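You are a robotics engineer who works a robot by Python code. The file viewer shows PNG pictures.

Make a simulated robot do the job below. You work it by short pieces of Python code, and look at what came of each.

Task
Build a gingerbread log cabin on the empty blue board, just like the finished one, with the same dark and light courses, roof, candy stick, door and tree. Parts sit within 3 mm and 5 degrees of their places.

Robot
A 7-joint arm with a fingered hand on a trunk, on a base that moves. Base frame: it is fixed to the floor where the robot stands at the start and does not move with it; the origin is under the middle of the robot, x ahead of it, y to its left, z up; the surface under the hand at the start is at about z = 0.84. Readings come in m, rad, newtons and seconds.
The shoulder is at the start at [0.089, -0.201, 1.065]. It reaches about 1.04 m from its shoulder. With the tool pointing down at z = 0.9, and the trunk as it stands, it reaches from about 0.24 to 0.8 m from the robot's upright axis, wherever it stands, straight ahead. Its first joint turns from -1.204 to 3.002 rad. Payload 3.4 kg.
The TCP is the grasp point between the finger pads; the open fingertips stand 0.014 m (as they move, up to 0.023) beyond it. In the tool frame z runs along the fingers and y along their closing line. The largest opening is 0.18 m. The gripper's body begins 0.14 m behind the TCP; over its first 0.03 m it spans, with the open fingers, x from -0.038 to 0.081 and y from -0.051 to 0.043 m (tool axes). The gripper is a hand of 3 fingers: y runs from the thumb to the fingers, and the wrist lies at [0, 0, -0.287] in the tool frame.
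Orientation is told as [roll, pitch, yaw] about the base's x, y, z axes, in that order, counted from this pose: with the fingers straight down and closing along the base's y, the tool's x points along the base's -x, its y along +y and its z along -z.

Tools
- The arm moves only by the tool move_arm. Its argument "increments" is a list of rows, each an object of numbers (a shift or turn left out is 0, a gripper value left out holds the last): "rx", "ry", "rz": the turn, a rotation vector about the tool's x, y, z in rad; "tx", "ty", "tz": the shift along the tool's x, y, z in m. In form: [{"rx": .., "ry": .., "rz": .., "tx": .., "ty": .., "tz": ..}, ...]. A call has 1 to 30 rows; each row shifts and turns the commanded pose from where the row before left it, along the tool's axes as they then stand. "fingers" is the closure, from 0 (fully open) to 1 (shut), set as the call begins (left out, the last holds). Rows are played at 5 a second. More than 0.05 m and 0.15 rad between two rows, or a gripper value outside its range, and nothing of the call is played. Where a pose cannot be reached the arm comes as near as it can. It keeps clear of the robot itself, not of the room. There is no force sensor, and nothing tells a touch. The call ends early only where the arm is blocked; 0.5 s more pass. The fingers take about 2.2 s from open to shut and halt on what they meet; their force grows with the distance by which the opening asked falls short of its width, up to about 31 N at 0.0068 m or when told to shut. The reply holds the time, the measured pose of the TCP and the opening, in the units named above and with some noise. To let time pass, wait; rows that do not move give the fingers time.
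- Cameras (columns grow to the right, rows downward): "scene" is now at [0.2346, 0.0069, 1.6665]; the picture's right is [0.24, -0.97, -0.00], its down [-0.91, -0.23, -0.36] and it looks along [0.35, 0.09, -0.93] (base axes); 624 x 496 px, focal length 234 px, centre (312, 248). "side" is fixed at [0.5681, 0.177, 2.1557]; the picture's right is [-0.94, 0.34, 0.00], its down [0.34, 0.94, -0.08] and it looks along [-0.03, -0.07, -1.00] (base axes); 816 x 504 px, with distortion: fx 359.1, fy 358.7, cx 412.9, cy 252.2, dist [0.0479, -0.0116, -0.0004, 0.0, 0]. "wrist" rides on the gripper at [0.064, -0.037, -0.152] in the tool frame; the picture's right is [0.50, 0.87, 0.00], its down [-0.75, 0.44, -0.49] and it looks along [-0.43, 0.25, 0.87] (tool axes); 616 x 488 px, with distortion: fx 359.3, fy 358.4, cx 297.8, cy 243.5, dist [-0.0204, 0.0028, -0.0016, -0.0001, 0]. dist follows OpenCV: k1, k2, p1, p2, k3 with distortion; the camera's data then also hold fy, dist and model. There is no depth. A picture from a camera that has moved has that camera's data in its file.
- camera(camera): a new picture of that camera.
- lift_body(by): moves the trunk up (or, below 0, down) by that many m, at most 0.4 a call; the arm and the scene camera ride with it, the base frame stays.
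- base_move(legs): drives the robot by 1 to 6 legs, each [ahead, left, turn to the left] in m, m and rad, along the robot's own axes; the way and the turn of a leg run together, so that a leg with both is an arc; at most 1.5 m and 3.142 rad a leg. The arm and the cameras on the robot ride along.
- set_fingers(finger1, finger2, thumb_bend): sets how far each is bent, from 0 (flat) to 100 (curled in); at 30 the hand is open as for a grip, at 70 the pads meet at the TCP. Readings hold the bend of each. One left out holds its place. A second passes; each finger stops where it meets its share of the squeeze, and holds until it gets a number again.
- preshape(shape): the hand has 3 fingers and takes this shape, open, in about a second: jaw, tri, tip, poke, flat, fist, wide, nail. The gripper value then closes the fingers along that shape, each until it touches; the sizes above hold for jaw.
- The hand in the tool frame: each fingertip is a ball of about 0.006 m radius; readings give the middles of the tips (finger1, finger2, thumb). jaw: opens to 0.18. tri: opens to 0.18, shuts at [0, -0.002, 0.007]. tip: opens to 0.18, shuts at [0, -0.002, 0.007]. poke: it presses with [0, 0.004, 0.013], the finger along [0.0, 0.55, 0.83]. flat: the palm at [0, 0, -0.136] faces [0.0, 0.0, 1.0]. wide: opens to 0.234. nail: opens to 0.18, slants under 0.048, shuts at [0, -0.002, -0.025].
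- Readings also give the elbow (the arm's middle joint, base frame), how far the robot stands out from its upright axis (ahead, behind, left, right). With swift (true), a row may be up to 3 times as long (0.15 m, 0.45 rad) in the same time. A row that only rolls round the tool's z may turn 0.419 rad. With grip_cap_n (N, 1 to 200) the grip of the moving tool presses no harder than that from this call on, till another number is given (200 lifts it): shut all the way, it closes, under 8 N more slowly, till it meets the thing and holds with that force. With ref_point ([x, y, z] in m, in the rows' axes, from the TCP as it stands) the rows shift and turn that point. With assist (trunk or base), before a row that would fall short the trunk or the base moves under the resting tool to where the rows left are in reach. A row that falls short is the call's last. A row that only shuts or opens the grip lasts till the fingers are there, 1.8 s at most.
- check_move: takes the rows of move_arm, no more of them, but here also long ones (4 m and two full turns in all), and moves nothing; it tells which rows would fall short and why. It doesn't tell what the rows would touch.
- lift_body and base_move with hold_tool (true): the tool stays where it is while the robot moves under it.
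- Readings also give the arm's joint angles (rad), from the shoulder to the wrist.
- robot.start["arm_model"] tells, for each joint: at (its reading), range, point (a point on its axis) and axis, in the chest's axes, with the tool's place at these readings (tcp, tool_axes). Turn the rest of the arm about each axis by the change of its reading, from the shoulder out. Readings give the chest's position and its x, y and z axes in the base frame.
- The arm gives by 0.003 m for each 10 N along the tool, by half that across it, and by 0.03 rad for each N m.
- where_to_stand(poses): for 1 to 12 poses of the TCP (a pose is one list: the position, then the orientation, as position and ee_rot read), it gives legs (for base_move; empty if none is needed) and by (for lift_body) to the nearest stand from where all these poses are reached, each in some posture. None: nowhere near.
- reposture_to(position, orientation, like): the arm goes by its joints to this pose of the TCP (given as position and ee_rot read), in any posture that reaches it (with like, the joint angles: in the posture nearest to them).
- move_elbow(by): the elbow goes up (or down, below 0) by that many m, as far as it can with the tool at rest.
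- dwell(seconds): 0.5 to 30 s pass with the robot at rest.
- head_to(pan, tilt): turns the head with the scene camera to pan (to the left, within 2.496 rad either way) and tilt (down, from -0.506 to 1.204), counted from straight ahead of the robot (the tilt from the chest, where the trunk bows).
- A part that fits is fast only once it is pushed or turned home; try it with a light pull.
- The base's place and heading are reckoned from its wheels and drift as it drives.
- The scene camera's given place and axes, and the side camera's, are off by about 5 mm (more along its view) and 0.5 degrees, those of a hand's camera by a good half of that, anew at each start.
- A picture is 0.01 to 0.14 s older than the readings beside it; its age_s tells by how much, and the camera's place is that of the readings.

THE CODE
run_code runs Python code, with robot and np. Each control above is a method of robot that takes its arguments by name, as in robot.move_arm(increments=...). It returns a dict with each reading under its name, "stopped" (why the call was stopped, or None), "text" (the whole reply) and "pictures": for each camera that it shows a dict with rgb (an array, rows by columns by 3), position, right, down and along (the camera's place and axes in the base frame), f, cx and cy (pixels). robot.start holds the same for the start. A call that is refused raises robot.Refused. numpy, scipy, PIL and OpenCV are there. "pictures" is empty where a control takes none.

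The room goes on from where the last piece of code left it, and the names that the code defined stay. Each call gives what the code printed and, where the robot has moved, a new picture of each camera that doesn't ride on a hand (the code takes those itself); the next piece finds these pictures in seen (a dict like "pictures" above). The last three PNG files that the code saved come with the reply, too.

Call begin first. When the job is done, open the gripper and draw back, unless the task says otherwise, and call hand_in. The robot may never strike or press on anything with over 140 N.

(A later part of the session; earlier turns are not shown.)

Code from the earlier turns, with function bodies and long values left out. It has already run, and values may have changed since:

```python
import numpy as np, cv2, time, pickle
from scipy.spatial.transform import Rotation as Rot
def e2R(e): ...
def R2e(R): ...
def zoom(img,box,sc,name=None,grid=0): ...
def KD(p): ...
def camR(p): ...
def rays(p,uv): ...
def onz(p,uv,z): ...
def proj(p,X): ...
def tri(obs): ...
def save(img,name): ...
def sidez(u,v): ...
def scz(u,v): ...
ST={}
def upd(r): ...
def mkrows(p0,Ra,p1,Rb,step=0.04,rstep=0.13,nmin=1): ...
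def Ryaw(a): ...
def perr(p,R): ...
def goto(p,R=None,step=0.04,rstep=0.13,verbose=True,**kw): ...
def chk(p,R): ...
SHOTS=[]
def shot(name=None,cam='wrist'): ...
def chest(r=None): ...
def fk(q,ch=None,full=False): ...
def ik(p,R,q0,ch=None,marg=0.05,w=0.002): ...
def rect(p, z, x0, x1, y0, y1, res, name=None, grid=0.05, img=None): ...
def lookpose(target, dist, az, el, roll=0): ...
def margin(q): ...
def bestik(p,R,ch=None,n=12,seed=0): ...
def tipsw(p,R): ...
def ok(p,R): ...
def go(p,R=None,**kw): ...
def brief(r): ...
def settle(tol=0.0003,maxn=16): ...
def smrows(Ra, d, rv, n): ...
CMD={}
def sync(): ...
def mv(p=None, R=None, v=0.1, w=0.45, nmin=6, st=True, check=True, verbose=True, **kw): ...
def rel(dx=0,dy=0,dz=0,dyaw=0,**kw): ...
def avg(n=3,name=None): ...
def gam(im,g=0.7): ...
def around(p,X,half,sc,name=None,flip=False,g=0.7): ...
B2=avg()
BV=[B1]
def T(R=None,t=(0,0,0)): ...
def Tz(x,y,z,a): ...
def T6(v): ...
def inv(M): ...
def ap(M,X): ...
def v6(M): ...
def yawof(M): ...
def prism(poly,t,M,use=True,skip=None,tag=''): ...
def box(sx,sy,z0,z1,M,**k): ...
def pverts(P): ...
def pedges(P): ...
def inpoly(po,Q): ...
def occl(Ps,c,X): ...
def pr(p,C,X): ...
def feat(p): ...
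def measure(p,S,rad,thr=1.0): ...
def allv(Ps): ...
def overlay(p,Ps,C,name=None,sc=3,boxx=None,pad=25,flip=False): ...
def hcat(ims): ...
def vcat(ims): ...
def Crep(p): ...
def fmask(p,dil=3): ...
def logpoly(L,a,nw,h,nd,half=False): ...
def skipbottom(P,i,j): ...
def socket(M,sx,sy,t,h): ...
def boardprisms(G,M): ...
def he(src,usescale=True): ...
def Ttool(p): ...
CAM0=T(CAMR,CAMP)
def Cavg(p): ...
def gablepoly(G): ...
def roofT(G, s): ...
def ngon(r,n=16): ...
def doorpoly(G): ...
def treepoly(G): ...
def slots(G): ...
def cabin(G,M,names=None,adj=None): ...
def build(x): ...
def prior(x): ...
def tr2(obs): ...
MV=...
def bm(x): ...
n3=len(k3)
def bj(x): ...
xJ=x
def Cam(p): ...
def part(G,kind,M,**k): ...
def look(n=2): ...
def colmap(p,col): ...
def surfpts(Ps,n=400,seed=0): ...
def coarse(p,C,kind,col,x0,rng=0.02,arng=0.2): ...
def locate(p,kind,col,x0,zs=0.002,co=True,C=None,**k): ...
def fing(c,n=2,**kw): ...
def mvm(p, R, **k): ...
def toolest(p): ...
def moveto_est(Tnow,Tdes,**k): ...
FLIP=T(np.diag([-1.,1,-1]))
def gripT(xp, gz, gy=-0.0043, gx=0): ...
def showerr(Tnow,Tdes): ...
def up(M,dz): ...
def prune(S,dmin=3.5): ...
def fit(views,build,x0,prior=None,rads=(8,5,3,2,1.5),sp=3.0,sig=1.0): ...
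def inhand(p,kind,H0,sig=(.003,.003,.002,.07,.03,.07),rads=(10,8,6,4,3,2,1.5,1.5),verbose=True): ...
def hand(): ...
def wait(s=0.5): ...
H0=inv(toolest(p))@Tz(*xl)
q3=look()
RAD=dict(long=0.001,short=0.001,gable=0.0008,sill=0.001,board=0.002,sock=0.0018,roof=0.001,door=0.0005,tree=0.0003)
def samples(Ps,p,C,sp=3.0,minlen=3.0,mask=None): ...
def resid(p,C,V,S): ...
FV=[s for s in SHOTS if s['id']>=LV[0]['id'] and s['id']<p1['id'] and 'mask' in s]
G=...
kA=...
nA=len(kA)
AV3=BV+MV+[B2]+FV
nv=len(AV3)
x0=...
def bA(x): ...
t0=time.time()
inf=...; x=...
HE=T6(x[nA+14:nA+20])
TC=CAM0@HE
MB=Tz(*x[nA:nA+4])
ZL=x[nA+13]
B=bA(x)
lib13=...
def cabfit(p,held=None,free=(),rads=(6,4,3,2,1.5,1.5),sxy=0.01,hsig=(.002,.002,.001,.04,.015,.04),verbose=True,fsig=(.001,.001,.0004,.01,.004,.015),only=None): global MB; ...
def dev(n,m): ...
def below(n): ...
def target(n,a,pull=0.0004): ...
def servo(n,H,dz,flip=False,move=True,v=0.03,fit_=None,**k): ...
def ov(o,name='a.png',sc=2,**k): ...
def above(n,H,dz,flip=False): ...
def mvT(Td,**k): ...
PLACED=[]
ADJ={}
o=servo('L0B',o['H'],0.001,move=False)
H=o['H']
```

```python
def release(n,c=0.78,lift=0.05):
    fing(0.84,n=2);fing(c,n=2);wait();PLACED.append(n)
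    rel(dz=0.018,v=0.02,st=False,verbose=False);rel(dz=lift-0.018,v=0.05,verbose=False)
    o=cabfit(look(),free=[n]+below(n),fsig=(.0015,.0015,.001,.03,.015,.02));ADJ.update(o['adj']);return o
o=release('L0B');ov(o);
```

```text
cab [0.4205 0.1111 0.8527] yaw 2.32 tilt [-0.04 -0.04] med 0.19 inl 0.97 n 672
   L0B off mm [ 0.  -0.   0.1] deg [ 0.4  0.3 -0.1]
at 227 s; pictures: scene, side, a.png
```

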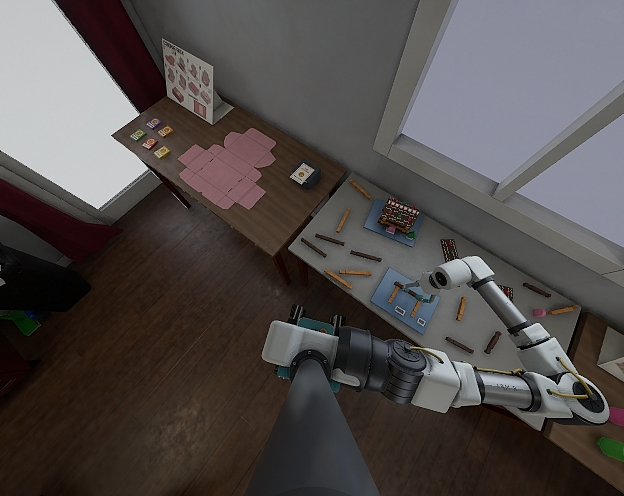

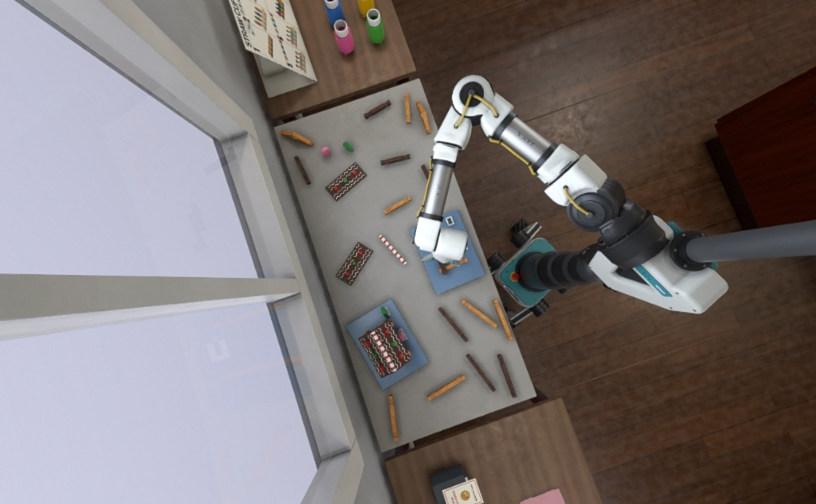

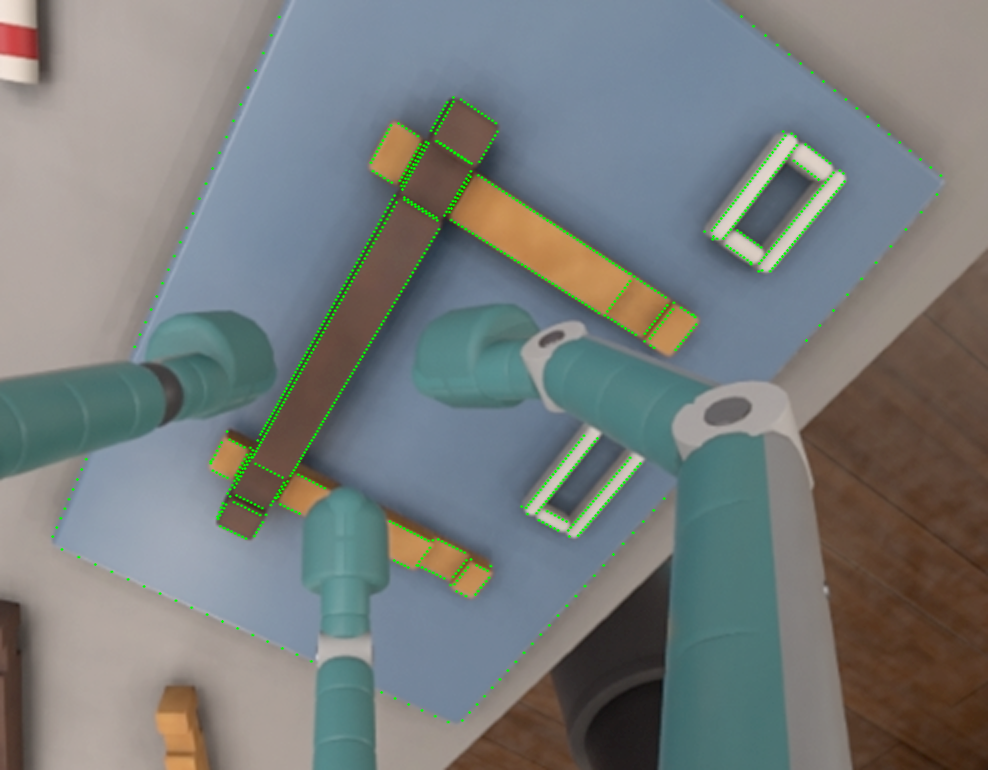

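```python
lib14=r'''
OFF=np.array([0.004,-0.009])
def travel(Td,zsafe,v=0.12):
    # up to zsafe, across, and down to Td
    if ST['p'][2]<zsafe-0.004: rel(dz=zsafe-ST['p'][2],st=False,verbose=False,v=0.08)
    off=CMD['p']-ST['p'] if np.linalg.norm(CMD['p']-ST['p'])<0.008 else np.zeros(3)
    off=CMD.get('off',np.zeros(3));z=max(zsafe,Td[2,3]);R=CMD.get('Roff',np.eye(3))@Td[:3,:3]
    if z-Td[2,3]>0.003:
        mv(np.r_[Td[:2,3],z]+off,R,v=v,st=False,verbose=False);mv(Td[:3,3]+off,R,v=0.06)
    else: mv(Td[:3,3]+off,R,v=v)
    CMD['off']=CMD['p']-ST['p']
def hover(kind,col,xy,yaw,zsafe=0.95,h=0.06,z=None,gz=0.004,c=0.7,**k):
    x=np.array([xy[0],xy[1],ZL if z is None else z,np.radians(yaw)])
    travel(up(gripT(x,gz),h),zsafe);fing(c,n=1);wait()
    p=look();x=locate(p,kind,col,x,**k);return p,x
def grab(kind,col,p,x,gz=0.004,gy=-0.0048,close=(0.83,0.88),lift=0.03,h=0.022):
    moveto_est(toolest(p),up(gripT(x,gz,gy),h),v=0.05,verbose=False)
    p=look();x1=locate(p,kind,col,x,co=False);assert np.linalg.norm(x1[:3]-x[:3])<0.004,'part fit jumped';x=x1
    moveto_est(toolest(p),gripT(x,gz,gy),v=0.02,verbose=False)
    for i in range(3):
        p=look();x=locate(p,kind,col,x,co=False);e,w=showerr(toolest(p),gripT(x,gz,gy))
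        if abs(e).max()<0.0011 or i==2: break
        moveto_est(toolest(p),gripT(x,gz,gy),v=0.01,verbose=False,nmin=4)
    H0=inv(toolest(p))@Tz(*x)
    for c in close: fing(c,n=3,grip_cap_n=10);wait()
    wait();hand();rel(dz=lift,v=0.03,verbose=False);hand()
    q=look();H=inhand(q,kind,H0);overlay(q,part(G,kind,H),TC,'g.png',sc=1.5)
    assert np.linalg.norm(H[:3,3]-H0[:3,3])<0.004,'slipped'
    return H
def carry(n,H,zsafe,flip=False,h=0.04,far=False):
    travel(above(n,H,h,flip),zsafe)
    kind=slots(G)[n][0];p=look()
    if far: cabfit(p,(kind,H),rads=(25,18,12,8,5),only=['board'],sxy=0.02)
    o=cabfit(p,(kind,H),free=below(n),rads=(8,6,4,3,2,1.5,1.5));assert o['inf']['inl']>0.7,'poor fit'
    return o
def lower(n,o,flip=False,end=0.001,d1=0.011,d2=0.006):
    o=servo(n,o['H'],d1+0.002,flip,fit_=o,v=0.03)
    for i in range(5):
        o=cabfit(look(),(slots(G)[n][0],o['H']),free=below(n),verbose=False);assert o['inf']['inl']>0.7,'poor fit'
        o=servo(n,o['H'],0,flip,move=False,fit_=o)
        if abs(o['e'][:2]).max()<0.0006 and abs(o['w'][2])<0.008 and o['e'][2]<d1+0.005: break
        o=servo(n,o['H'],d1,flip,fit_=o,v=0.006)
    for dz in (d2,end):
        corr=o['M'][:3,:3]@np.r_[-0.6*o['e'][:2],dz-o['e'][2]];rel(*corr,v=0.006,verbose=False)
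        o=servo(n,o['H'],0,flip,move=False,verbose=False)
        if abs(o['e'][:2]).max()>0.0009 and dz>end:
            corr=o['M'][:3,:3]@np.r_[-0.6*o['e'][:2],0];rel(*corr,v=0.006,verbose=False,nmin=4);o=servo(n,o['H'],0,flip,move=False,verbose=False)
    print('  H',np.round(o['H'][:3,3]*1e3,1),np.round(np.degrees(v6(FLIP@o['H'])[3:]),1),'inl %.2f'%o['inf']['inl'])
    return o
'''
open('lib14.py','w').write(lib14); exec(lib14)
p,x=hover('long','dark',np.array([0.487,0.372])+OFF,110,zsafe=0.93)
H=grab('long','dark',p,x,gz=0.005)
o=carry('L0F',H,0.93);ov(o,sc=1.5);
```

```text
at [0.49   0.3626 0.9194] cmd-meas [-3.  -1.1  1.7] [ 0.41 -0.28  0.22] q [ 1.    0.79 -1.07  1.84 -1.94  1.74  0.96] ns 3
locate long [0.4925 0.3636 0.8499] yaw 109.8 score 0.80 med 0.14 inl 1.00 n 213
locate long [0.4915 0.363  0.8492] yaw 109.8 score 0.00 med 0.13 inl 0.98 n 300
locate long [0.4925 0.3642 0.8505] yaw 109.8 score 0.00 med 0.14 inl 0.98 n 334
  err mm [-0.7 -0.1 -1.6] deg [-0.1   0.31 -0.08]
locate long [0.4918 0.3632 0.8496] yaw 109.8 score 0.00 med 0.12 inl 0.97 n 341
  err mm [ 0.9 -0.2  0.7] deg [ 0.14 -0.15 -0.07]
  hand 0.0222 [65.0, 65.0, 65.0] [[15.2, 9.2, 7.8], [-15.0, 8.2, 7.4], [-0.2, -18.6, 6.8]]
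  hand 0.0222 [65.0, 65.0, 65.0] [[15.7, 7.7, 7.4], [-15.2, 8.1, 8.0], [-0.2, -18.6, 6.8]]
inhand [ -1.1 -10.3  13.6] rot [ 2.7  0.9 -0.1] med 0.17 inl 0.42 sd [ 0.1  0.2  1.1 21.  22.   4.5]
Traceback (most recent call last):
  File "code35", line 54, in <module>
    H=grab('long','dark',p,x,gz=0.005)
AssertionError: slipped
at 249 s; pictures: scene, side, g.png
```

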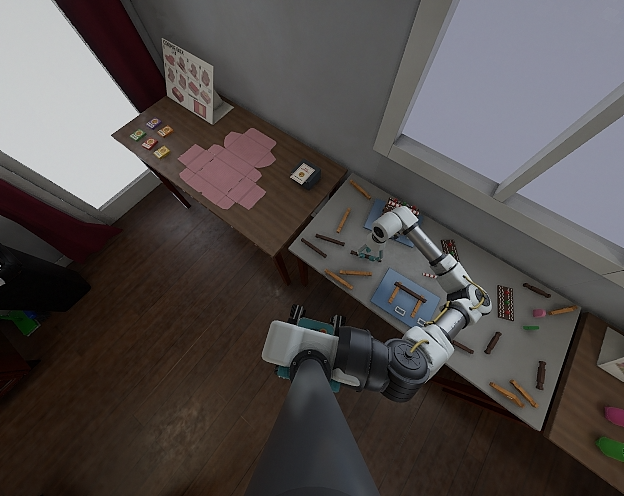

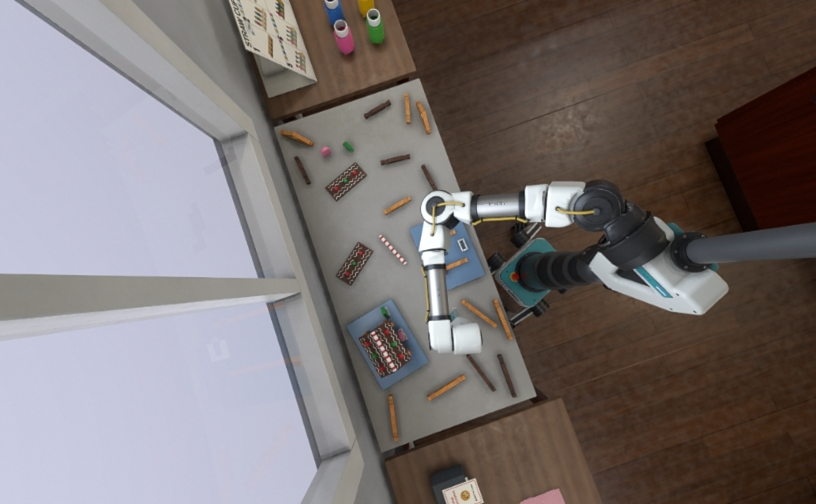

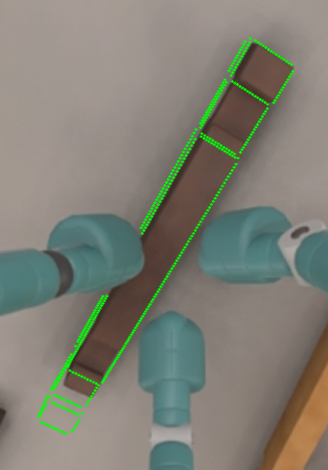

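```python
fing(0.7,n=2);wait();p=look();x=locate(p,'long','dark',x)
H=grab('long','dark',p,x,gz=0.0045,close=(0.83,0.90))
```

```text
locate long [0.4917 0.3637 0.8502] yaw 109.5 score 0.84 med 0.12 inl 0.97 n 294
locate long [0.4914 0.3637 0.8504] yaw 109.6 score 0.00 med 0.14 inl 0.97 n 306
locate long [0.4922 0.3642 0.8504] yaw 109.5 score 0.00 med 0.14 inl 0.98 n 338
  err mm [-0.4  0.9  0.2] deg [-0.11  0.06  0.22]
  hand 0.0202 [68.0, 67.0, 65.0] [[9.9, 8.7, 6.4], [-10.0, 8.4, 5.8], [-0.1, -16.2, 7.0]]
  hand 0.0163 [68.0, 68.0, 66.0] [[8.1, 7.5, 6.0], [-8.8, 8.2, 5.9], [0.4, -16.6, 8.2]]
inhand [-1.  -4.2 12. ] rot [ 2.1  0.  -0.4] med 0.09 inl 0.97 sd [0.1 0.1 0.5 6.4 7.8 1.5]
at 264 s; pictures: scene, side, g.png
```

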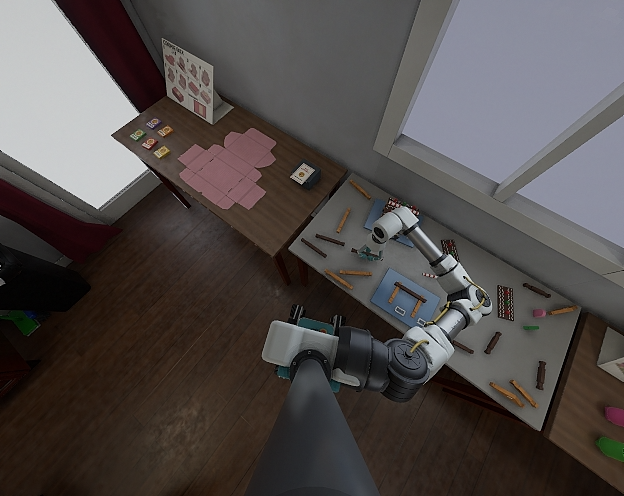

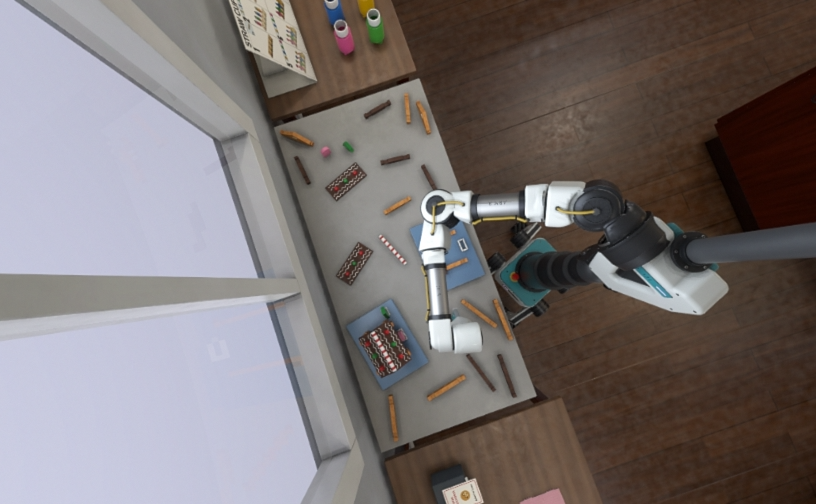

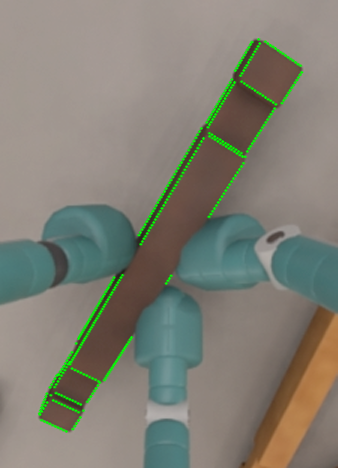

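```python
o=carry('L0F',H,0.93);hand();o=lower('L0F',o,end=0.0013);hand();ov(o,sc=2,boxx=(100,20,500,380));
```

```text
at [0.3773 0.1069 0.915 ] cmd-meas [-1.4  0.4  1.5] [ 0.06 -0.28 -0.09] q [ 0.65  1.69 -1.04  2.35 -1.82  1.22  1.08] ns 2
cab [0.4215 0.1112 0.8533] yaw 2.48 tilt [-0.08 -0.02] med 0.17 inl 0.93 n 822
  H [-0.7 -3.8 13.3] [1.5 2.  0.1]
  hand 0.0168 [67.0, 67.0, 66.0] [[11.3, 9.4, 7.4], [-11.4, 8.4, 8.1], [-0.3, -16.5, 7.7]]
  part-target mm [-3.8 -1.8 37.8] deg [-2.04 -0.35  0.44]
  part-target mm [ 1.4 -0.1 13.8] deg [-0.23 -0.19 -0.1 ]
  part-target mm [ 1.4 -0.1 13.8] deg [-0.23 -0.19 -0.1 ]
  part-target mm [-0.4  0.6 10.7] deg [-0.37 -0.25 -0.1 ]
  part-target mm [-0.4  0.6 10.7] deg [-0.37 -0.25 -0.1 ]
  part-target mm [ 0.4 -1.2 11. ] deg [ 0.03  0.07 -0.08]
  part-target mm [ 0.4 -1.2 11. ] deg [ 0.03  0.07 -0.08]
  part-target mm [-0.4  0.4 10.9] deg [ 0.04  0.07 -0.1 ]
  part-target mm [ 0.5 -0.1  6. ] deg [ 0.09  0.13 -0.08]
  part-target mm [0.1 0.4 1.3] deg [-0.07  0.4  -0.04]
  H [-0.4 -3.8 13.2] [1.7 2.4 0.2] inl 0.95
  hand 0.0169 [67.0, 67.0, 66.0] [[11.3, 9.4, 7.4], [-11.4, 8.4, 8.1], [-0.3, -16.5, 7.7]]
at 288 s; pictures: scene, side, a.png
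```

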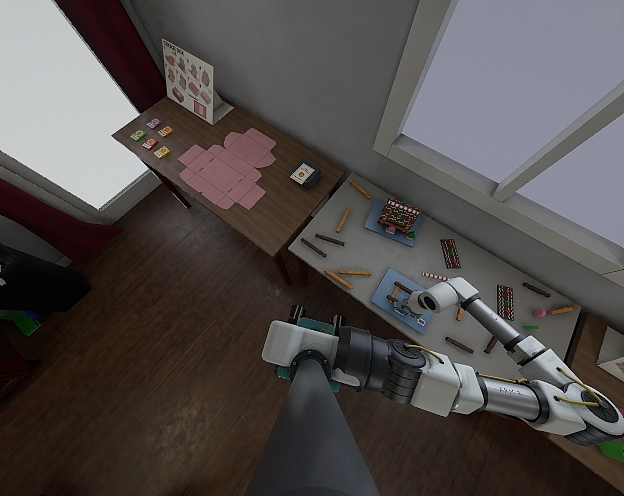

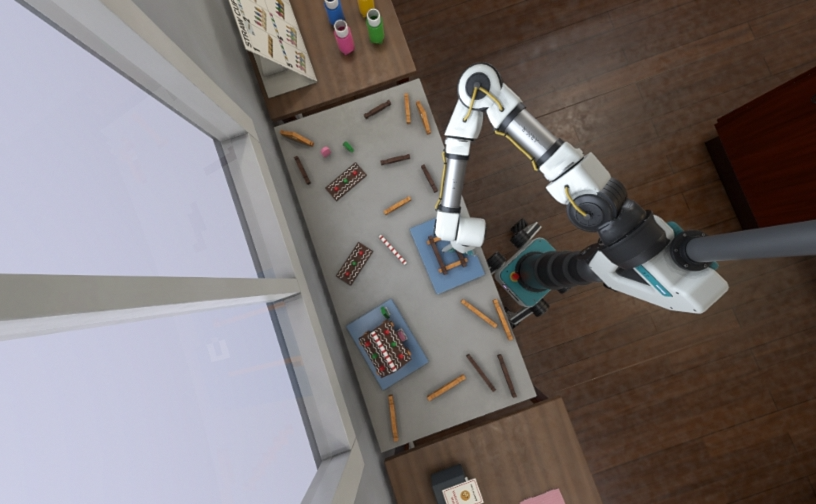

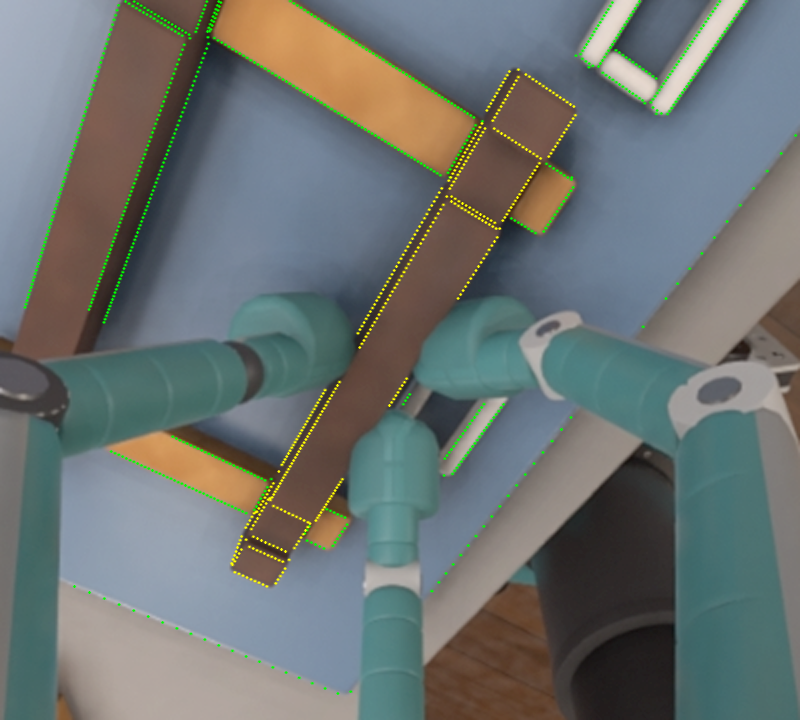

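```python
o=release('L0F');ov(o,sc=1.5)
lib15=r'''
def lower(n,o,flip=False,end=0.001,d1=0.011,d2=0.006):
    o=servo(n,o['H'],d1+0.003,flip,fit_=o,v=0.03)
    for i in range(6):
        o=servo(n,o['H'],0,flip,move=False,verbose=False);assert o['inf']['inl']>0.7,'poor fit'
        rot=abs(o['w'][2])>0.006 or abs(o['w'][:2]).max()>0.014
        if abs(o['e'][:2]).max()<0.0006 and not rot and o['e'][2]<d1+0.003: break
        if rot: o=servo(n,o['H'],d1+0.001,flip,fit_=o,v=0.006)
        else: rel(*(o['M'][:3,:3]@np.r_[-0.7*o['e'][:2],0.7*(d1-o['e'][2])]),v=0.006,verbose=False,nmin=4)
    for dz in (d2,end):
        corr=o['M'][:3,:3]@np.r_[-0.6*o['e'][:2],dz-o['e'][2]];rel(*corr,v=0.006,verbose=False)
        o=servo(n,o['H'],0,flip,move=False,verbose=False)
        for j in range(2):
          if abs(o['e'][:2]).max()>0.0009 and dz>end:
            corr=o['M'][:3,:3]@np.r_[-0.6*o['e'][:2],0];rel(*corr,v=0.006,verbose=False,nmin=4);o=servo(n,o['H'],0,flip,move=False,verbose=False)
    print('  H',np.round(o['H'][:3,3]*1e3,1),np.round(np.degrees(v6(FLIP@o['H'])[3:]),1),'inl %.2f'%o['inf']['inl'])
    return o
def seated(o): return o['e'][2]<0.0026 and abs(o['e'][:2]).max()<0.0016 and abs(o['w']).max()<0.04
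'''
open('lib15.py','w').write(lib15); exec(lib15)
p,x=hover('short','dark',np.array([0.385,-0.157])+OFF,97,zsafe=0.93)
H=grab('short','dark',p,x,gz=0.0025,close=(0.83,0.89))
```

```text
cab [0.4211 0.1103 0.8531] yaw 2.36 tilt [-0.07 -0.06] med 0.16 inl 0.94 n 766
   L0F off mm [0.3 0.3 0.1] deg [0.3 0.4 0. ]
at [ 0.383  -0.1657  0.922 ] cmd-meas [ 0.4 -0.4  0.5] [-0.19  0.15  0.51] q [ 0.75  2.15 -1.51  1.9  -1.3   0.83 -0.07] ns 3
locate short [ 0.3871 -0.1647  0.8494] yaw 97.0 score 0.79 med 0.11 inl 0.99 n 136
locate short [ 0.3869 -0.1645  0.849 ] yaw 97.0 score 0.00 med 0.12 inl 0.95 n 217
locate short [ 0.3859 -0.1652  0.8495] yaw 97.0 score 0.00 med 0.13 inl 0.96 n 251
  err mm [ 0.5 -1.   0.3] deg [ 0.16  0.3  -0.2 ]
  hand 0.0197 [66.0, 65.0, 66.0] [[14.5, 9.2, 6.7], [-13.8, 9.2, 6.6], [-0.2, -15.8, 7.9]]
  hand 0.0204 [66.0, 66.0, 66.0] [[13.7, 7.7, 7.7], [-14.3, 7.7, 7.5], [-0.4, -15.8, 7.8]]
inhand [ 1.  -4.5  9.4] rot [ 0.1 -1.9 -0.6] med 0.08 inl 0.92 sd [0.1 0.1 0.4 7.1 8.  2. ]
at 316 s; pictures: scene, side, a.png, g.png
```

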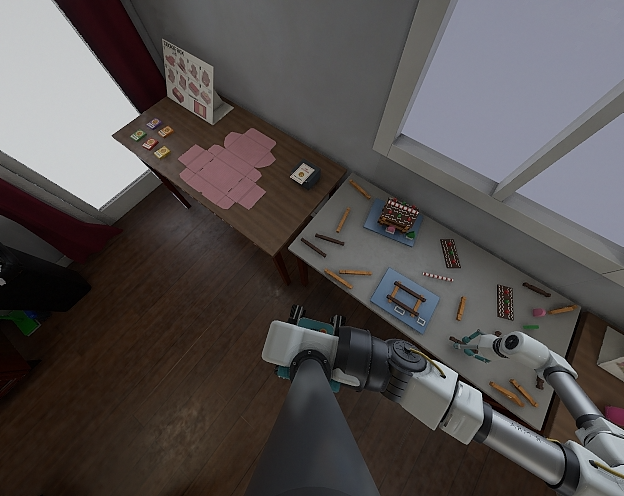

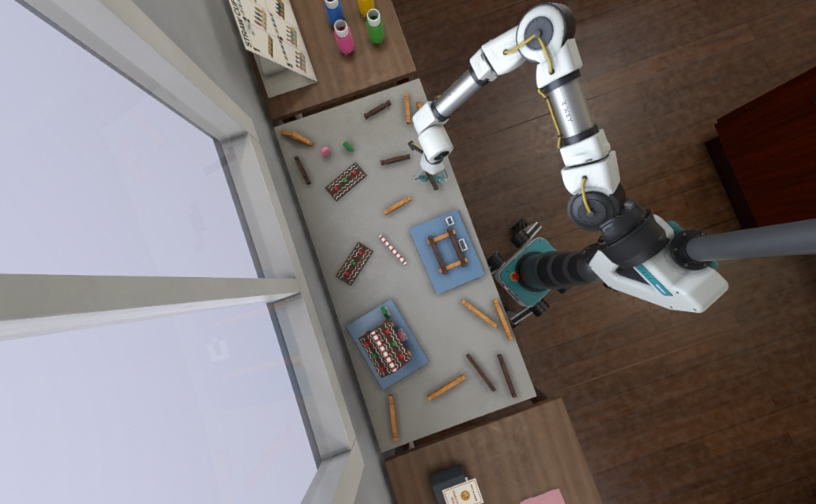

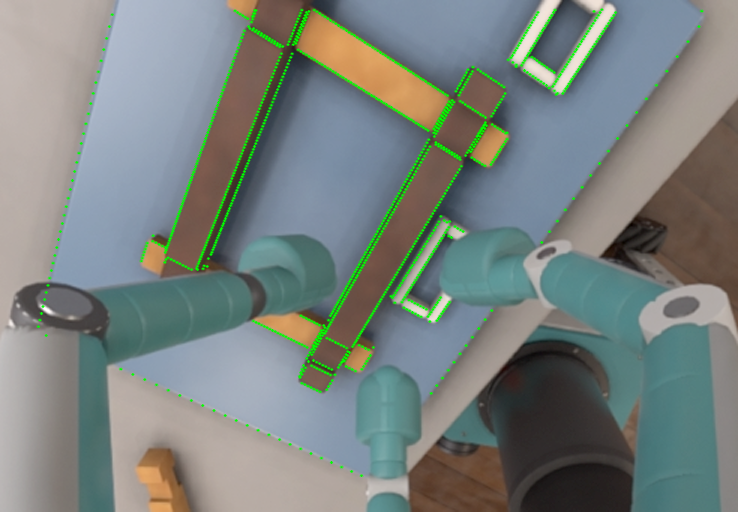

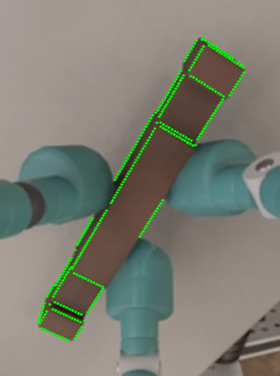

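```python
SV=[s for s in SHOTS[-4:-1]];print([s['r']['width'] for s in SV])
k5=['Ls','a','nw','w'];x0=np.r_[[G[k] for k in k5],x[:2],ZL,x[3],np.zeros(18)]
def b5(y):
    g=dict(G);g.update(zip(k5,y[:4]));P=part(g,'short',Tz(*y[4:8]));return [(P,Cam(m)@T6(y[8+6*i:14+6*i])) for i,m in enumerate(SV)]
y,inf=fit(SV,b5,x0,lambda y:np.r_[(y[:4]-x0[:4])/0.001,(y[6]-ZL)/0.0005,y[8:]/np.tile([.0006]*3+[.0015]*3,3)],rads=(3,2,1.5,1.5),sp=2);print(y[:8],inf['med'],inf['inl'])
G['Ls2']=0.1091
src=open('lib9.py').read();src=src[src.index('def part('):src.index('def look(')].replace("logpoly(G['Ls'],","logpoly(G['Ls2'],");open('lib16.py','w').write(src);exec(src)
inhand(SV[-1],'short',inv(toolest(SV[-1]))@Tz(*x));H=inhand(SHOTS[-1],'short',H)
o=carry('S0R',H,0.93,flip=True);hand();o=lower('S0R',o,flip=True);hand();ov(o,sc=2,boxx=(100,20,500,380));print(seated(o))
```

```text
[0.0543, 0.0543, 0.0543]
[ 0.1092  0.0369  0.0168  0.0138  0.3868 -0.165   0.85    1.6927] 0.09717973185753533 0.9631578947368421
inhand [ 1.3 -5.2  8.8] rot [ 0.7 -0.4 -0.2] med 0.11 inl 0.95 sd [0.1 0.1 0.4 6.6 7.6 1.8]
inhand [ 1.2 -4.6  8.9] rot [ 0.3 -1.8 -0.6] med 0.10 inl 0.92 sd [0.1 0.1 0.4 7.1 7.5 1.9]
at [0.4231 0.0508 0.9233] cmd-meas [-0.7 -0.4 -0.3] [ 0.01 -0.49  0.08] q [ 0.7   1.79 -1.1   2.17 -1.68  1.13 -0.77] ns 3
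cab [0.4201 0.1112 0.8533] yaw 2.28 tilt [ 0.   -0.01] med 0.12 inl 0.94 n 748
  H [ 1.2 -4.7  8.8] [ 0.2 -1.3 -0.4]
   L0F off mm [0.6 0.5 0.1] deg [0.3 0.6 0. ]
   L0B off mm [0.7 0.1 0. ] deg [0.4 0.2 0. ]
  hand 0.02 [66.0, 66.0, 65.0] [[14.0, 8.0, 7.2], [-14.4, 8.3, 6.5], [-0.3, -15.8, 7.1]]
  part-target mm [ 2.7 -1.7 40.5] deg [ 0.   -0.22  0.44]
  part-target mm [-2.3  1.3 12.6] deg [ 0.94 -1.28  0.02]
  part-target mm [-2.3  1.3 12.6] deg [ 0.94 -1.28  0.02]
  part-target mm [ 0.9 -0.5 12.1] deg [-0.6   0.22  0.47]
  part-target mm [ 0.9 -0.5 12.1] deg [-0.6   0.22  0.47]
  part-target mm [-0.2 -0.2 12.1] deg [-1.27  0.93  0.31]
  part-target mm [-0.2 -0.2 12.1] deg [-1.27  0.93  0.31]
  part-target mm [-0.7 -0.3 11.6] deg [ 1.46 -0.85  0.11]
  part-target mm [-0.7 -0.3 11.6] deg [ 1.46 -0.85  0.11]
  part-target mm [ 1.3  0.1 12.4] deg [-0.66  0.14 -0.73]
  part-target mm [ 1.3  0.1 12.4] deg [-0.66  0.14 -0.73]
  part-target mm [-1.   0.8 11.8] deg [0.32 0.41 0.29]
  part-target mm [ 0.4 -0.   5.1] deg [-1.94 -0.65 -0.98]
  part-target mm [0.  0.1 1.9] deg [-0.72  0.93 -0.52]
  H [ 1.3 -4.9  8.3] [ 0.8 -1.8 -0.2] inl 0.96
  hand 0.0204 [66.0, 66.0, 66.0] [[14.0, 8.1, 7.3], [-14.1, 7.8, 6.6], [0.3, -16.1, 7.5]]
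True
at 350 s; pictures: scene, side, a.png
```

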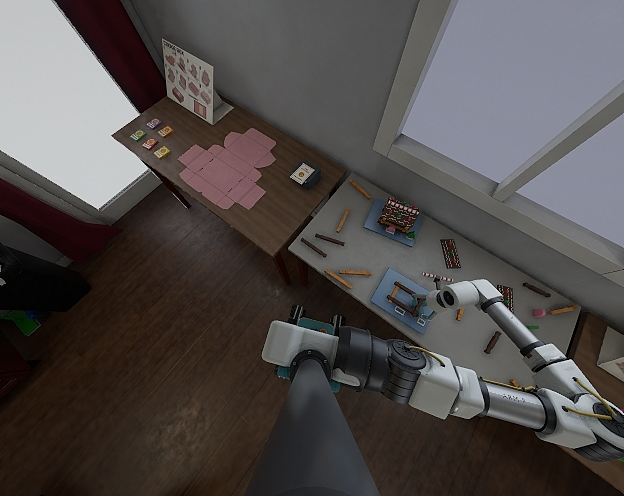

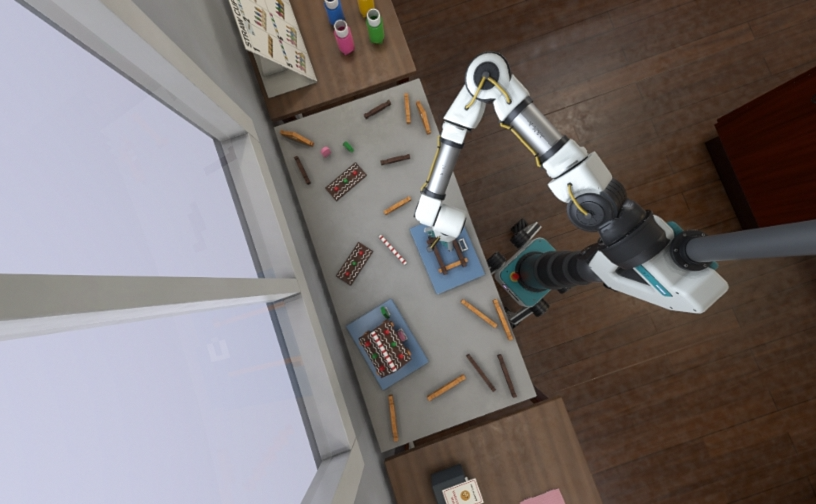

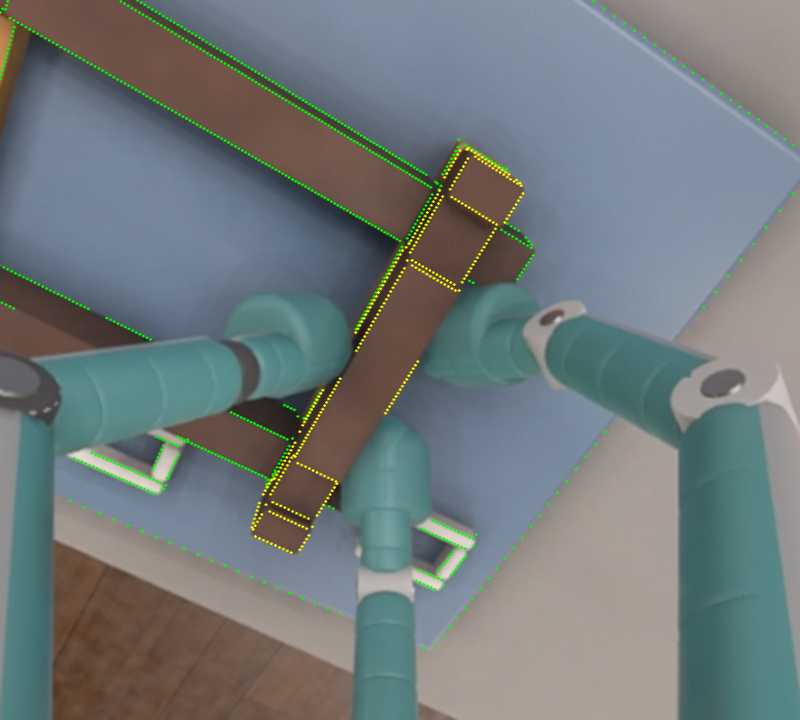

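```python
lib17=r'''
def release(n,c=0.81,lift=0.05):
    fing(0.85,n=2);fing(c,n=2);wait();PLACED.append(n)
    rel(dz=0.018,v=0.02,st=False,verbose=False);rel(dz=lift-0.018,v=0.05,verbose=False)
    o=cabfit(look(),free=[n]+below(n),fsig=(.0015,.0015,.001,.02,.015,.02));ADJ.update(o['adj']);return o
HS=(.0007,.0007,.0003,.004,.003,.015)
def carry(n,H,zsafe,flip=False,h=0.04,far=False):
    travel(above(n,H,h,flip),zsafe)
    kind=slots(G)[n][0];p=look()
    if far: cabfit(p,(kind,H),rads=(25,18,12,8,5),only=['board'],sxy=0.02)
    o=cabfit(p,(kind,H),free=below(n),rads=(8,6,4,3,2,1.5,1.5),hsig=(.002,.002,.001,.02,.015,.04));assert o['inf']['inl']>0.7,'poor fit'
    return o
def lower(n,o,flip=False,end=0.0008,d1=0.011,d2=0.006):
    H=o['H'];o=servo(n,H,d1+0.004,flip,fit_=o,v=0.03)
    S=lambda:servo(n,H,0,flip,move=False,verbose=False,hsig=HS)
    def corr(o,dz,g=0.7,gz=1.0,gy=0.0):
        rel(*(o['M'][:3,:3]@np.r_[-g*o['e'][:2],gz*(dz-o['e'][2])]),dyaw=-gy*o['w'][2],v=0.006,verbose=False,nmin=5)
    for i in range(6):
        o=S();assert o['inf']['inl']>0.7,'poor fit'
        rot=abs(o['w'][2])>0.007
        if abs(o['e'][:2]).max()<0.0006 and not rot and o['e'][2]<d1+0.003: break
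        corr(o,d1,0.7,0.7,0.8*rot)
    for dz in (d2,end):
        corr(o,dz,0.6);o=S()
        for j in range(2):
            if abs(o['e'][:2]).max()>0.0009 and dz>end: corr(o,dz,0.6,0);o=S()
    print('  H',np.round(o['H'][:3,3]*1e3,1),np.round(np.degrees(v6(FLIP@o['H'])[3:]),1),'inl %.2f'%o['inf']['inl'])
    return o
def put(n,H,zsafe,flip=False,far=False):
    o=carry(n,H,zsafe,flip,far=far);o=lower(n,o,flip);hand()
    if not seated(o): ov(o);raise RuntimeError('not seated')
    o=release(n);ov(o,sc=1.5);return o
'''
open('lib17.py','w').write(lib17); exec(lib17)
o=release('S0R');ov(o,'b.png',sc=1.5)
p,x=hover('short','dark',np.array([0.48,-0.267])+OFF,174,zsafe=0.94)
H=grab('short','dark',p,x,gz=0.0025,close=(0.83,0.89))
```

```text
cab [0.4208 0.1117 0.8534] yaw 2.42 tilt [ 0.05 -0.02] med 0.12 inl 0.97 n 637
   S0R off mm [0.4 0.1 0.7] deg [-0.2  0.3 -0.5]
   L0F off mm [ 0.4 -0.1  0.5] deg [ 0.5  0.7 -0.3]
   L0B off mm [ 0.5 -0.3  0.7] deg [ 0.3  0.3 -0.1]
at [ 0.4814 -0.2799  0.9194] cmd-meas [ 1.5 -0.8  1.3] [ 0.11 -0.01 -0.12] q [ 0.82  1.94 -1.49  1.36 -1.14  1.02 -1.76] ns 2
locate short [ 0.481  -0.274   0.8503] yaw 173.3 score 0.78 med 0.09 inl 0.99 n 139
locate short [ 0.4813 -0.2753  0.8511] yaw 173.3 score 0.00 med 0.08 inl 0.94 n 215
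locate short [ 0.4813 -0.2752  0.8507] yaw 173.4 score 0.00 med 0.11 inl 0.90 n 257
  err mm [-0.4 -0.2  0.5] deg [-0.03 -0.07  0.07]
  hand 0.0206 [66.0, 67.0, 65.0] [[12.1, 8.3, 7.7], [-10.9, 8.7, 6.9], [-0.6, -17.7, 7.0]]
  hand 0.0176 [67.0, 67.0, 66.0] [[12.1, 8.3, 7.7], [-10.9, 7.3, 7.5], [-0.1, -16.7, 7.6]]
inhand [-0.4 -5.1  9.8] rot [ 2.1 -0.1 -1. ] med 0.11 inl 0.94 sd [0.1 0.1 0.4 7.4 6.6 1.8]
at 379 s; pictures: scene, side, b.png, g.png
```

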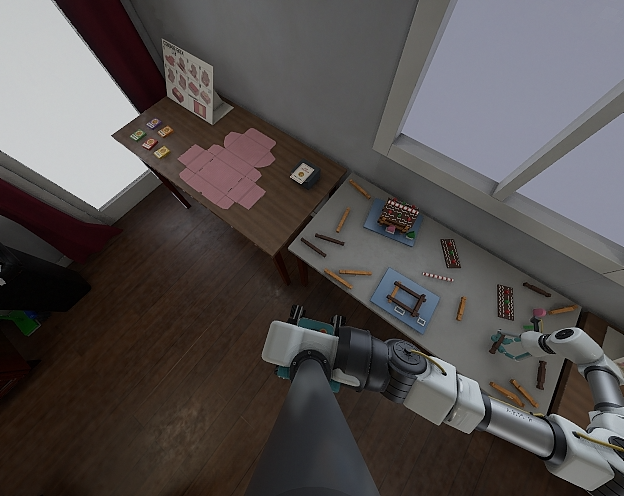

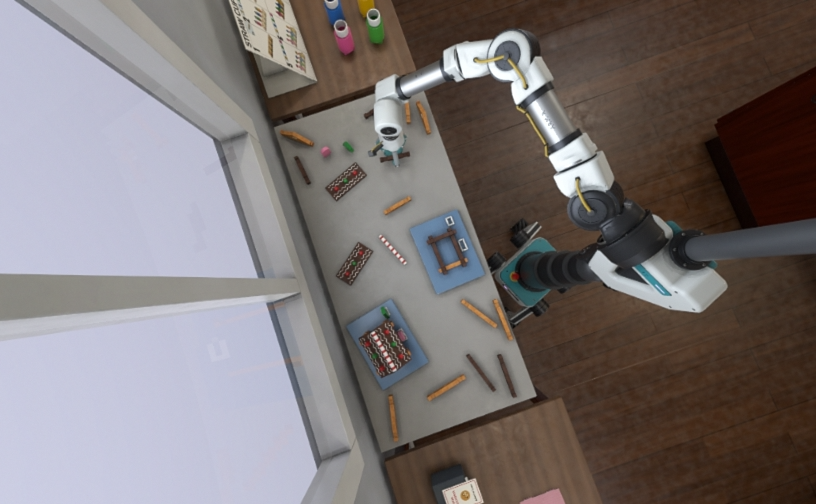

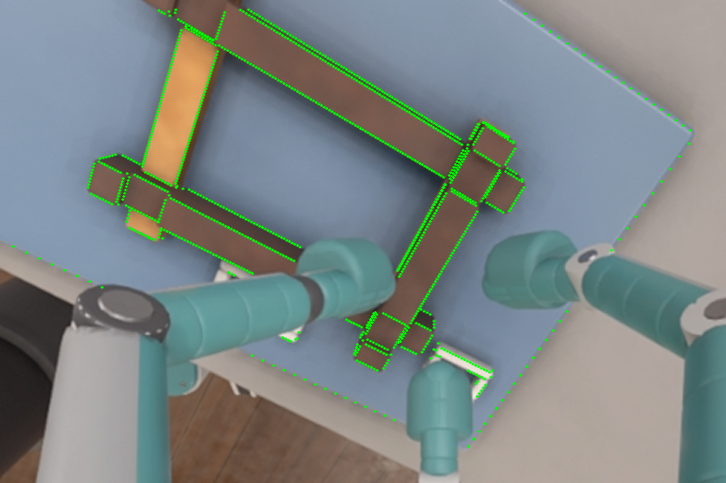

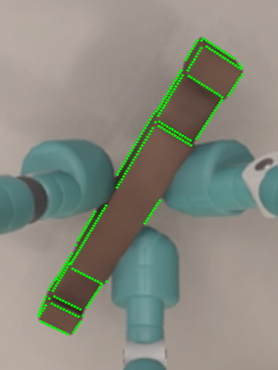

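```python
lib18=r'''
def flat(n,m):
    m0=slots(G)[n][1]
    if n[0] not in 'LSG': return m
    return Tz(m[0,3],m[1,3],m0[2,3],yawof(m))
def release(n,c=0.81,lift=0.05):
    fing(0.85,n=2);fing(c,n=2);wait();PLACED.append(n)
    rel(dz=0.018,v=0.02,st=False,verbose=False);rel(dz=lift-0.018,v=0.05,verbose=False)
    p=look();o=cabfit(p,free=[n],fsig=(.0015,.0015,.002,.03,.03,.02))
    d=o['adj'][n][:3,3]-slots(G)[n][1][:3,3]
    o=cabfit(p,free=[n]+below(n),fsig=(.0012,.0012,.0002,.002,.002,.015));ADJ.update({k:flat(k,m) for k,m in o['adj'].items()})
    if abs(d).max()>0.002 or o['inf']['inl']<0.8: ov(o);raise RuntimeError('check placed part')
    return o
'''
open('lib18.py','w').write(lib18); exec(lib18)
ADJ={k:flat(k,m) for k,m in ADJ.items()}
o=put('S0L',H,0.94,flip=True)
p,x=hover('long','light',np.array([0.385,0.368])+OFF,123,zsafe=0.95)
H=grab('long','light',p,x,gz=0.0025,close=(0.83,0.89))
```

```text
at [0.4209 0.1626 0.923 ] cmd-meas [-0.2 -2.3  1.8] [ 0.27 -0.12  0.38] q [ 0.78  1.46 -1.02  2.2  -1.78  1.39 -0.5 ] ns 2
cab [0.4196 0.1116 0.8531] yaw 2.60 tilt [-0.   -0.08] med 0.16 inl 0.93 n 674
  H [-0.4 -5.1 10. ] [ 2.1 -0.1 -1.1]
   L0F off mm [ 0.4 -0.4 -0.1] deg [ 0.   0.1 -0.4]
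   L0B off mm [ 0.8  0.4 -0. ] deg [ 0.   0.3 -0.3]
  part-target mm [ 2.7  0.7 40.3] deg [-0.24  0.17 -0.51]
  part-target mm [-0.8  0.1 15.4] deg [ 0.12 -0.13  0.06]
  part-target mm [-0.4 -1.7 12.5] deg [ 0.16 -0.1   0.04]
  part-target mm [-0.2 -0.2 11.7] deg [ 0.16 -0.13  0.05]
  part-target mm [-0.1  0.8  5.5] deg [-0.06 -0.15 -0.19]
  part-target mm [ 0.5 -0.4  1.2] deg [ 0.13 -0.06 -0.12]
  H [-0.4 -5.2  9.9] [ 2.1 -0.2 -1.1] inl 0.93
  hand 0.0175 [67.0, 67.0, 66.0] [[12.1, 8.3, 7.7], [-10.9, 8.2, 7.0], [-0.1, -16.7, 7.6]]
cab [0.4191 0.1121 0.8528] yaw 2.77 tilt [ 0.06 -0.03] med 0.16 inl 0.95 n 570
   S0L off mm [ 0.8 -0.2  1.1] deg [-0.2  0.5 -0.1]
cab [0.4193 0.112  0.8526] yaw 2.63 tilt [ 0.02 -0.01] med 0.14 inl 0.96 n 613
   S0L off mm [ 0.4 -0.2  0. ] deg [-0.   0.   0.1]
   L0F off mm [-0.  -0.2 -0. ] deg [0.  0.  0.1]
   L0B off mm [ 0.3  0.6 -0. ] deg [0.  0.  0.1]
at [0.384  0.3545 0.9217] cmd-meas [ 1.2 -0.1  1.2] [ 0.06 -0.1   0.16] q [ 1.01  0.82 -1.18  2.13 -1.92  1.73  1.02] ns 2
locate long [0.392  0.3583 0.8502] yaw 123.0 score 0.85 med 0.15 inl 0.93 n 186
locate long [0.3918 0.3586 0.85  ] yaw 122.9 score 0.00 med 0.12 inl 0.98 n 306
locate long [0.3914 0.3591 0.8498] yaw 122.8 score 0.00 med 0.12 inl 0.97 n 345
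  err mm [-1.1 -0.7  1.6] deg [ 0.1  -0.09 -0.07]
locate long [0.3915 0.3584 0.8495] yaw 122.9 score 0.00 med 0.12 inl 0.98 n 341
  err mm [ 1.   0.2 -1.2] deg [ 0.09 -0.08 -0.06]
locate long [0.3912 0.3585 0.8497] yaw 122.9 score 0.00 med 0.10 inl 0.97 n 341
  err mm [-0.3 -0.1 -0.2] deg [-0.2   0.26 -0.06]
  hand 0.0183 [68.0, 68.0, 65.0] [[7.5, 7.7, 6.4], [-7.0, 7.3, 6.2], [-0.6, -17.5, 7.3]]
  hand 0.0197 [67.0, 67.0, 65.0] [[11.6, 8.0, 5.8], [-11.0, 7.3, 6.8], [0.0, -16.9, 7.5]]
inhand [-0.2 -5.2 10.6] rot [0.7 0.4 0.1] med 0.10 inl 0.97 sd [0.1 0.1 0.5 6.3 7.2 1.5]
at 432 s; pictures: scene, side, a.png, g.png
```

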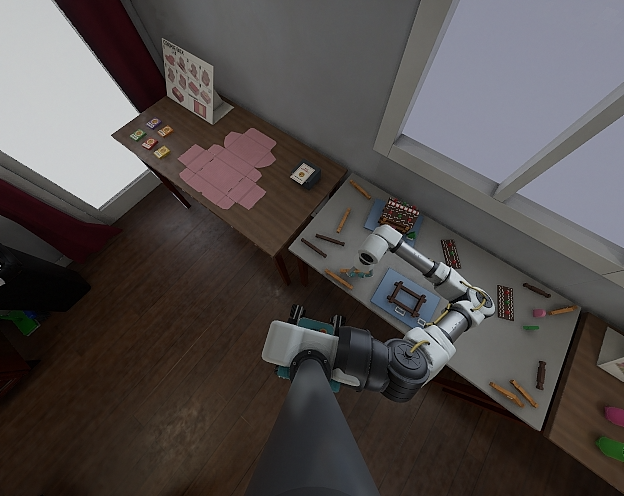

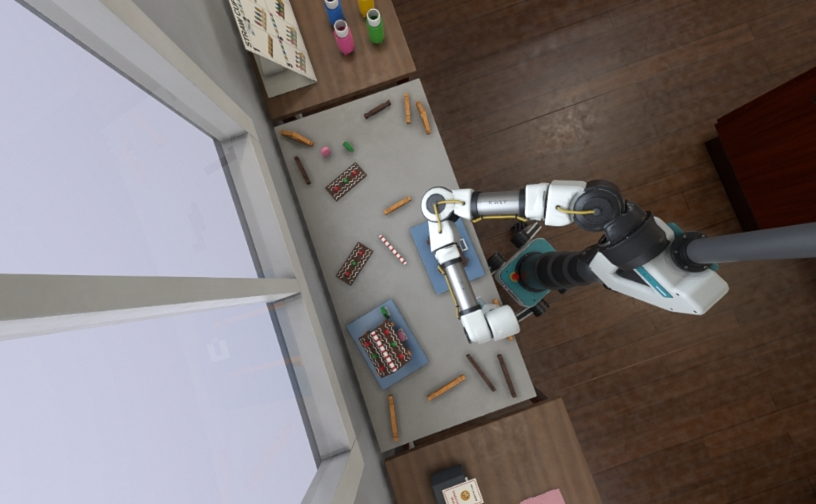

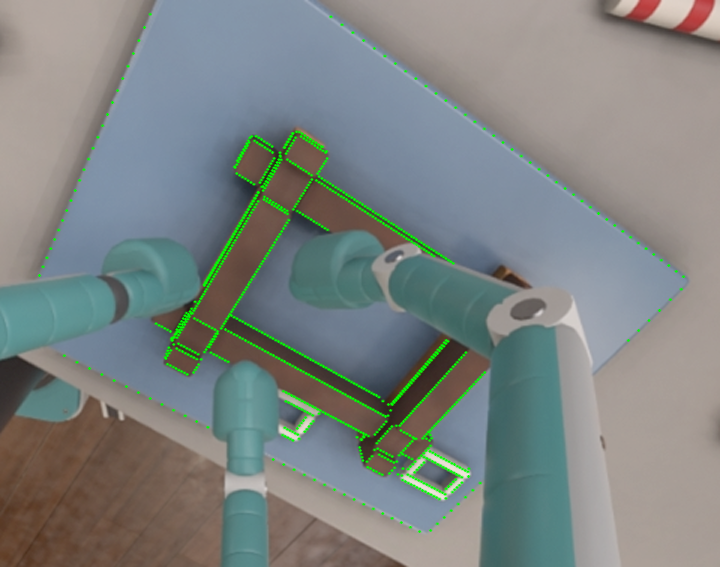

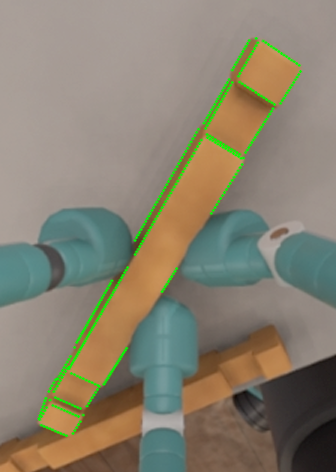

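```python
print(ST['r']['elbow'])
o=put('L1B',H,0.95)
p,x=hover('long','light',np.array([0.313,0.415])+OFF+[0.003,0],90.5,zsafe=0.96);print(ST['r']['elbow'])
H=grab('long','light',p,x,gz=0.0025,close=(0.83,0.89));print(ST['r']['elbow'])
```

```text
[0.4179, 0.0058, 1.1521]
at [0.4496 0.1137 0.9342] cmd-meas [ 2.5 -0.7  0.6] [ 0.51 -0.08  0.  ] q [ 0.8   1.56 -1.03  2.13 -1.72  1.37  0.94] ns 3
cab [0.4196 0.1111 0.8527] yaw 2.59 tilt [-0.04 -0.02] med 0.15 inl 0.93 n 897
  H [-0.1 -5.3 10.9] [-0.8  1.3  0.5]
   S0R off mm [0.3 0.3 0.2] deg [-0.   0.  -0.6]
   S0L off mm [ 0.1 -0.1  0.2] deg [0.  0.  0.2]
  part-target mm [-1.2  0.9 40.1] deg [-1.36 -1.38  0.47]
  part-target mm [ 0.2 -0.7 14.6] deg [ 0.24 -0.18 -0.1 ]
  part-target mm [-0.6  0.1 12. ] deg [ 0.22 -0.21 -0.1 ]
  part-target mm [ 0.2  0.8 11.3] deg [ 0.24 -0.19 -0.09]
  part-target mm [ 0.7 -0.5 11.2] deg [ 0.23 -0.07 -0.07]
  part-target mm [ 0.8  0.2 10.2] deg [ 0.28 -0.04 -0.11]
  part-target mm [ 0.2  0.5 10.9] deg [ 0.21 -0.15 -0.08]
  part-target mm [ 0.1 -0.4  6.4] deg [ 0.28 -0.07 -0.09]
  part-target mm [-0.4 -0.1  0.8] deg [ 0.23 -0.04 -0.09]
  H [-0.2 -5.2 10.9] [-0.8  1.4  0.5] inl 0.86
  hand 0.0184 [67.0, 66.0, 66.0] [[11.2, 8.3, 6.9], [-11.7, 7.5, 7.0], [-0.5, -16.8, 8.3]]
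cab [0.42   0.111  0.8527] yaw 2.74 tilt [-0.12 -0.06] med 0.21 inl 0.91 n 739
   L1B off mm [-0.3 -0.5  1. ] deg [ 0.1  0.5 -0.2]
cab [0.4202 0.1107 0.8528] yaw 2.57 tilt [-0.02 -0.06] med 0.20 inl 0.93 n 714
   L1B off mm [-0.5 -0.   0.1] deg [ 0.  0. -0.]
   S0R off mm [-0.3  0.4  0. ] deg [-0.   0.  -0.3]
   S0L off mm [-0.3  0.2  0. ] deg [0.  0.  0.4]
at [0.3178 0.4075 0.9201] cmd-meas [ 0.4 -2.2  1.5] [ 0.12 -0.06  0.09] q [ 1.16  0.64 -1.4   2.17 -1.9   1.69  1.87] ns 2
locate long [0.3195 0.407  0.8503] yaw 91.0 score 0.85 med 0.13 inl 0.97 n 211
[0.4533, 0.0811, 1.1784]
locate long [0.3195 0.4073 0.8498] yaw 91.0 score 0.00 med 0.14 inl 0.95 n 303
locate long [0.3189 0.4071 0.8502] yaw 91.1 score 0.00 med 0.12 inl 0.97 n 345
  err mm [-1.3 -0.2  1. ] deg [-0.3   0.07  0.03]
locate long [0.3193 0.4072 0.8506] yaw 91.0 score 0.00 med 0.13 inl 0.97 n 339
  err mm [ 0.6  0.2 -0. ] deg [0.11 0.28 0.03]
  hand 0.0209 [67.0, 67.0, 65.0] [[10.8, 6.8, 6.5], [-12.3, 7.1, 5.7], [0.7, -17.3, 7.0]]
  hand 0.0181 [67.0, 67.0, 65.0] [[10.0, 7.3, 6.5], [-11.3, 7.8, 6.5], [-0.1, -15.8, 7.0]]
inhand [-0.3 -5.3 10.5] rot [ 0.2 -0.2 -1.5] med 0.13 inl 0.97 sd [0.1 0.1 0.5 6.6 7.6 1.6]
[0.4476, 0.0807, 1.1606]
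at 492 s; pictures: scene, side, a.png, g.png
```

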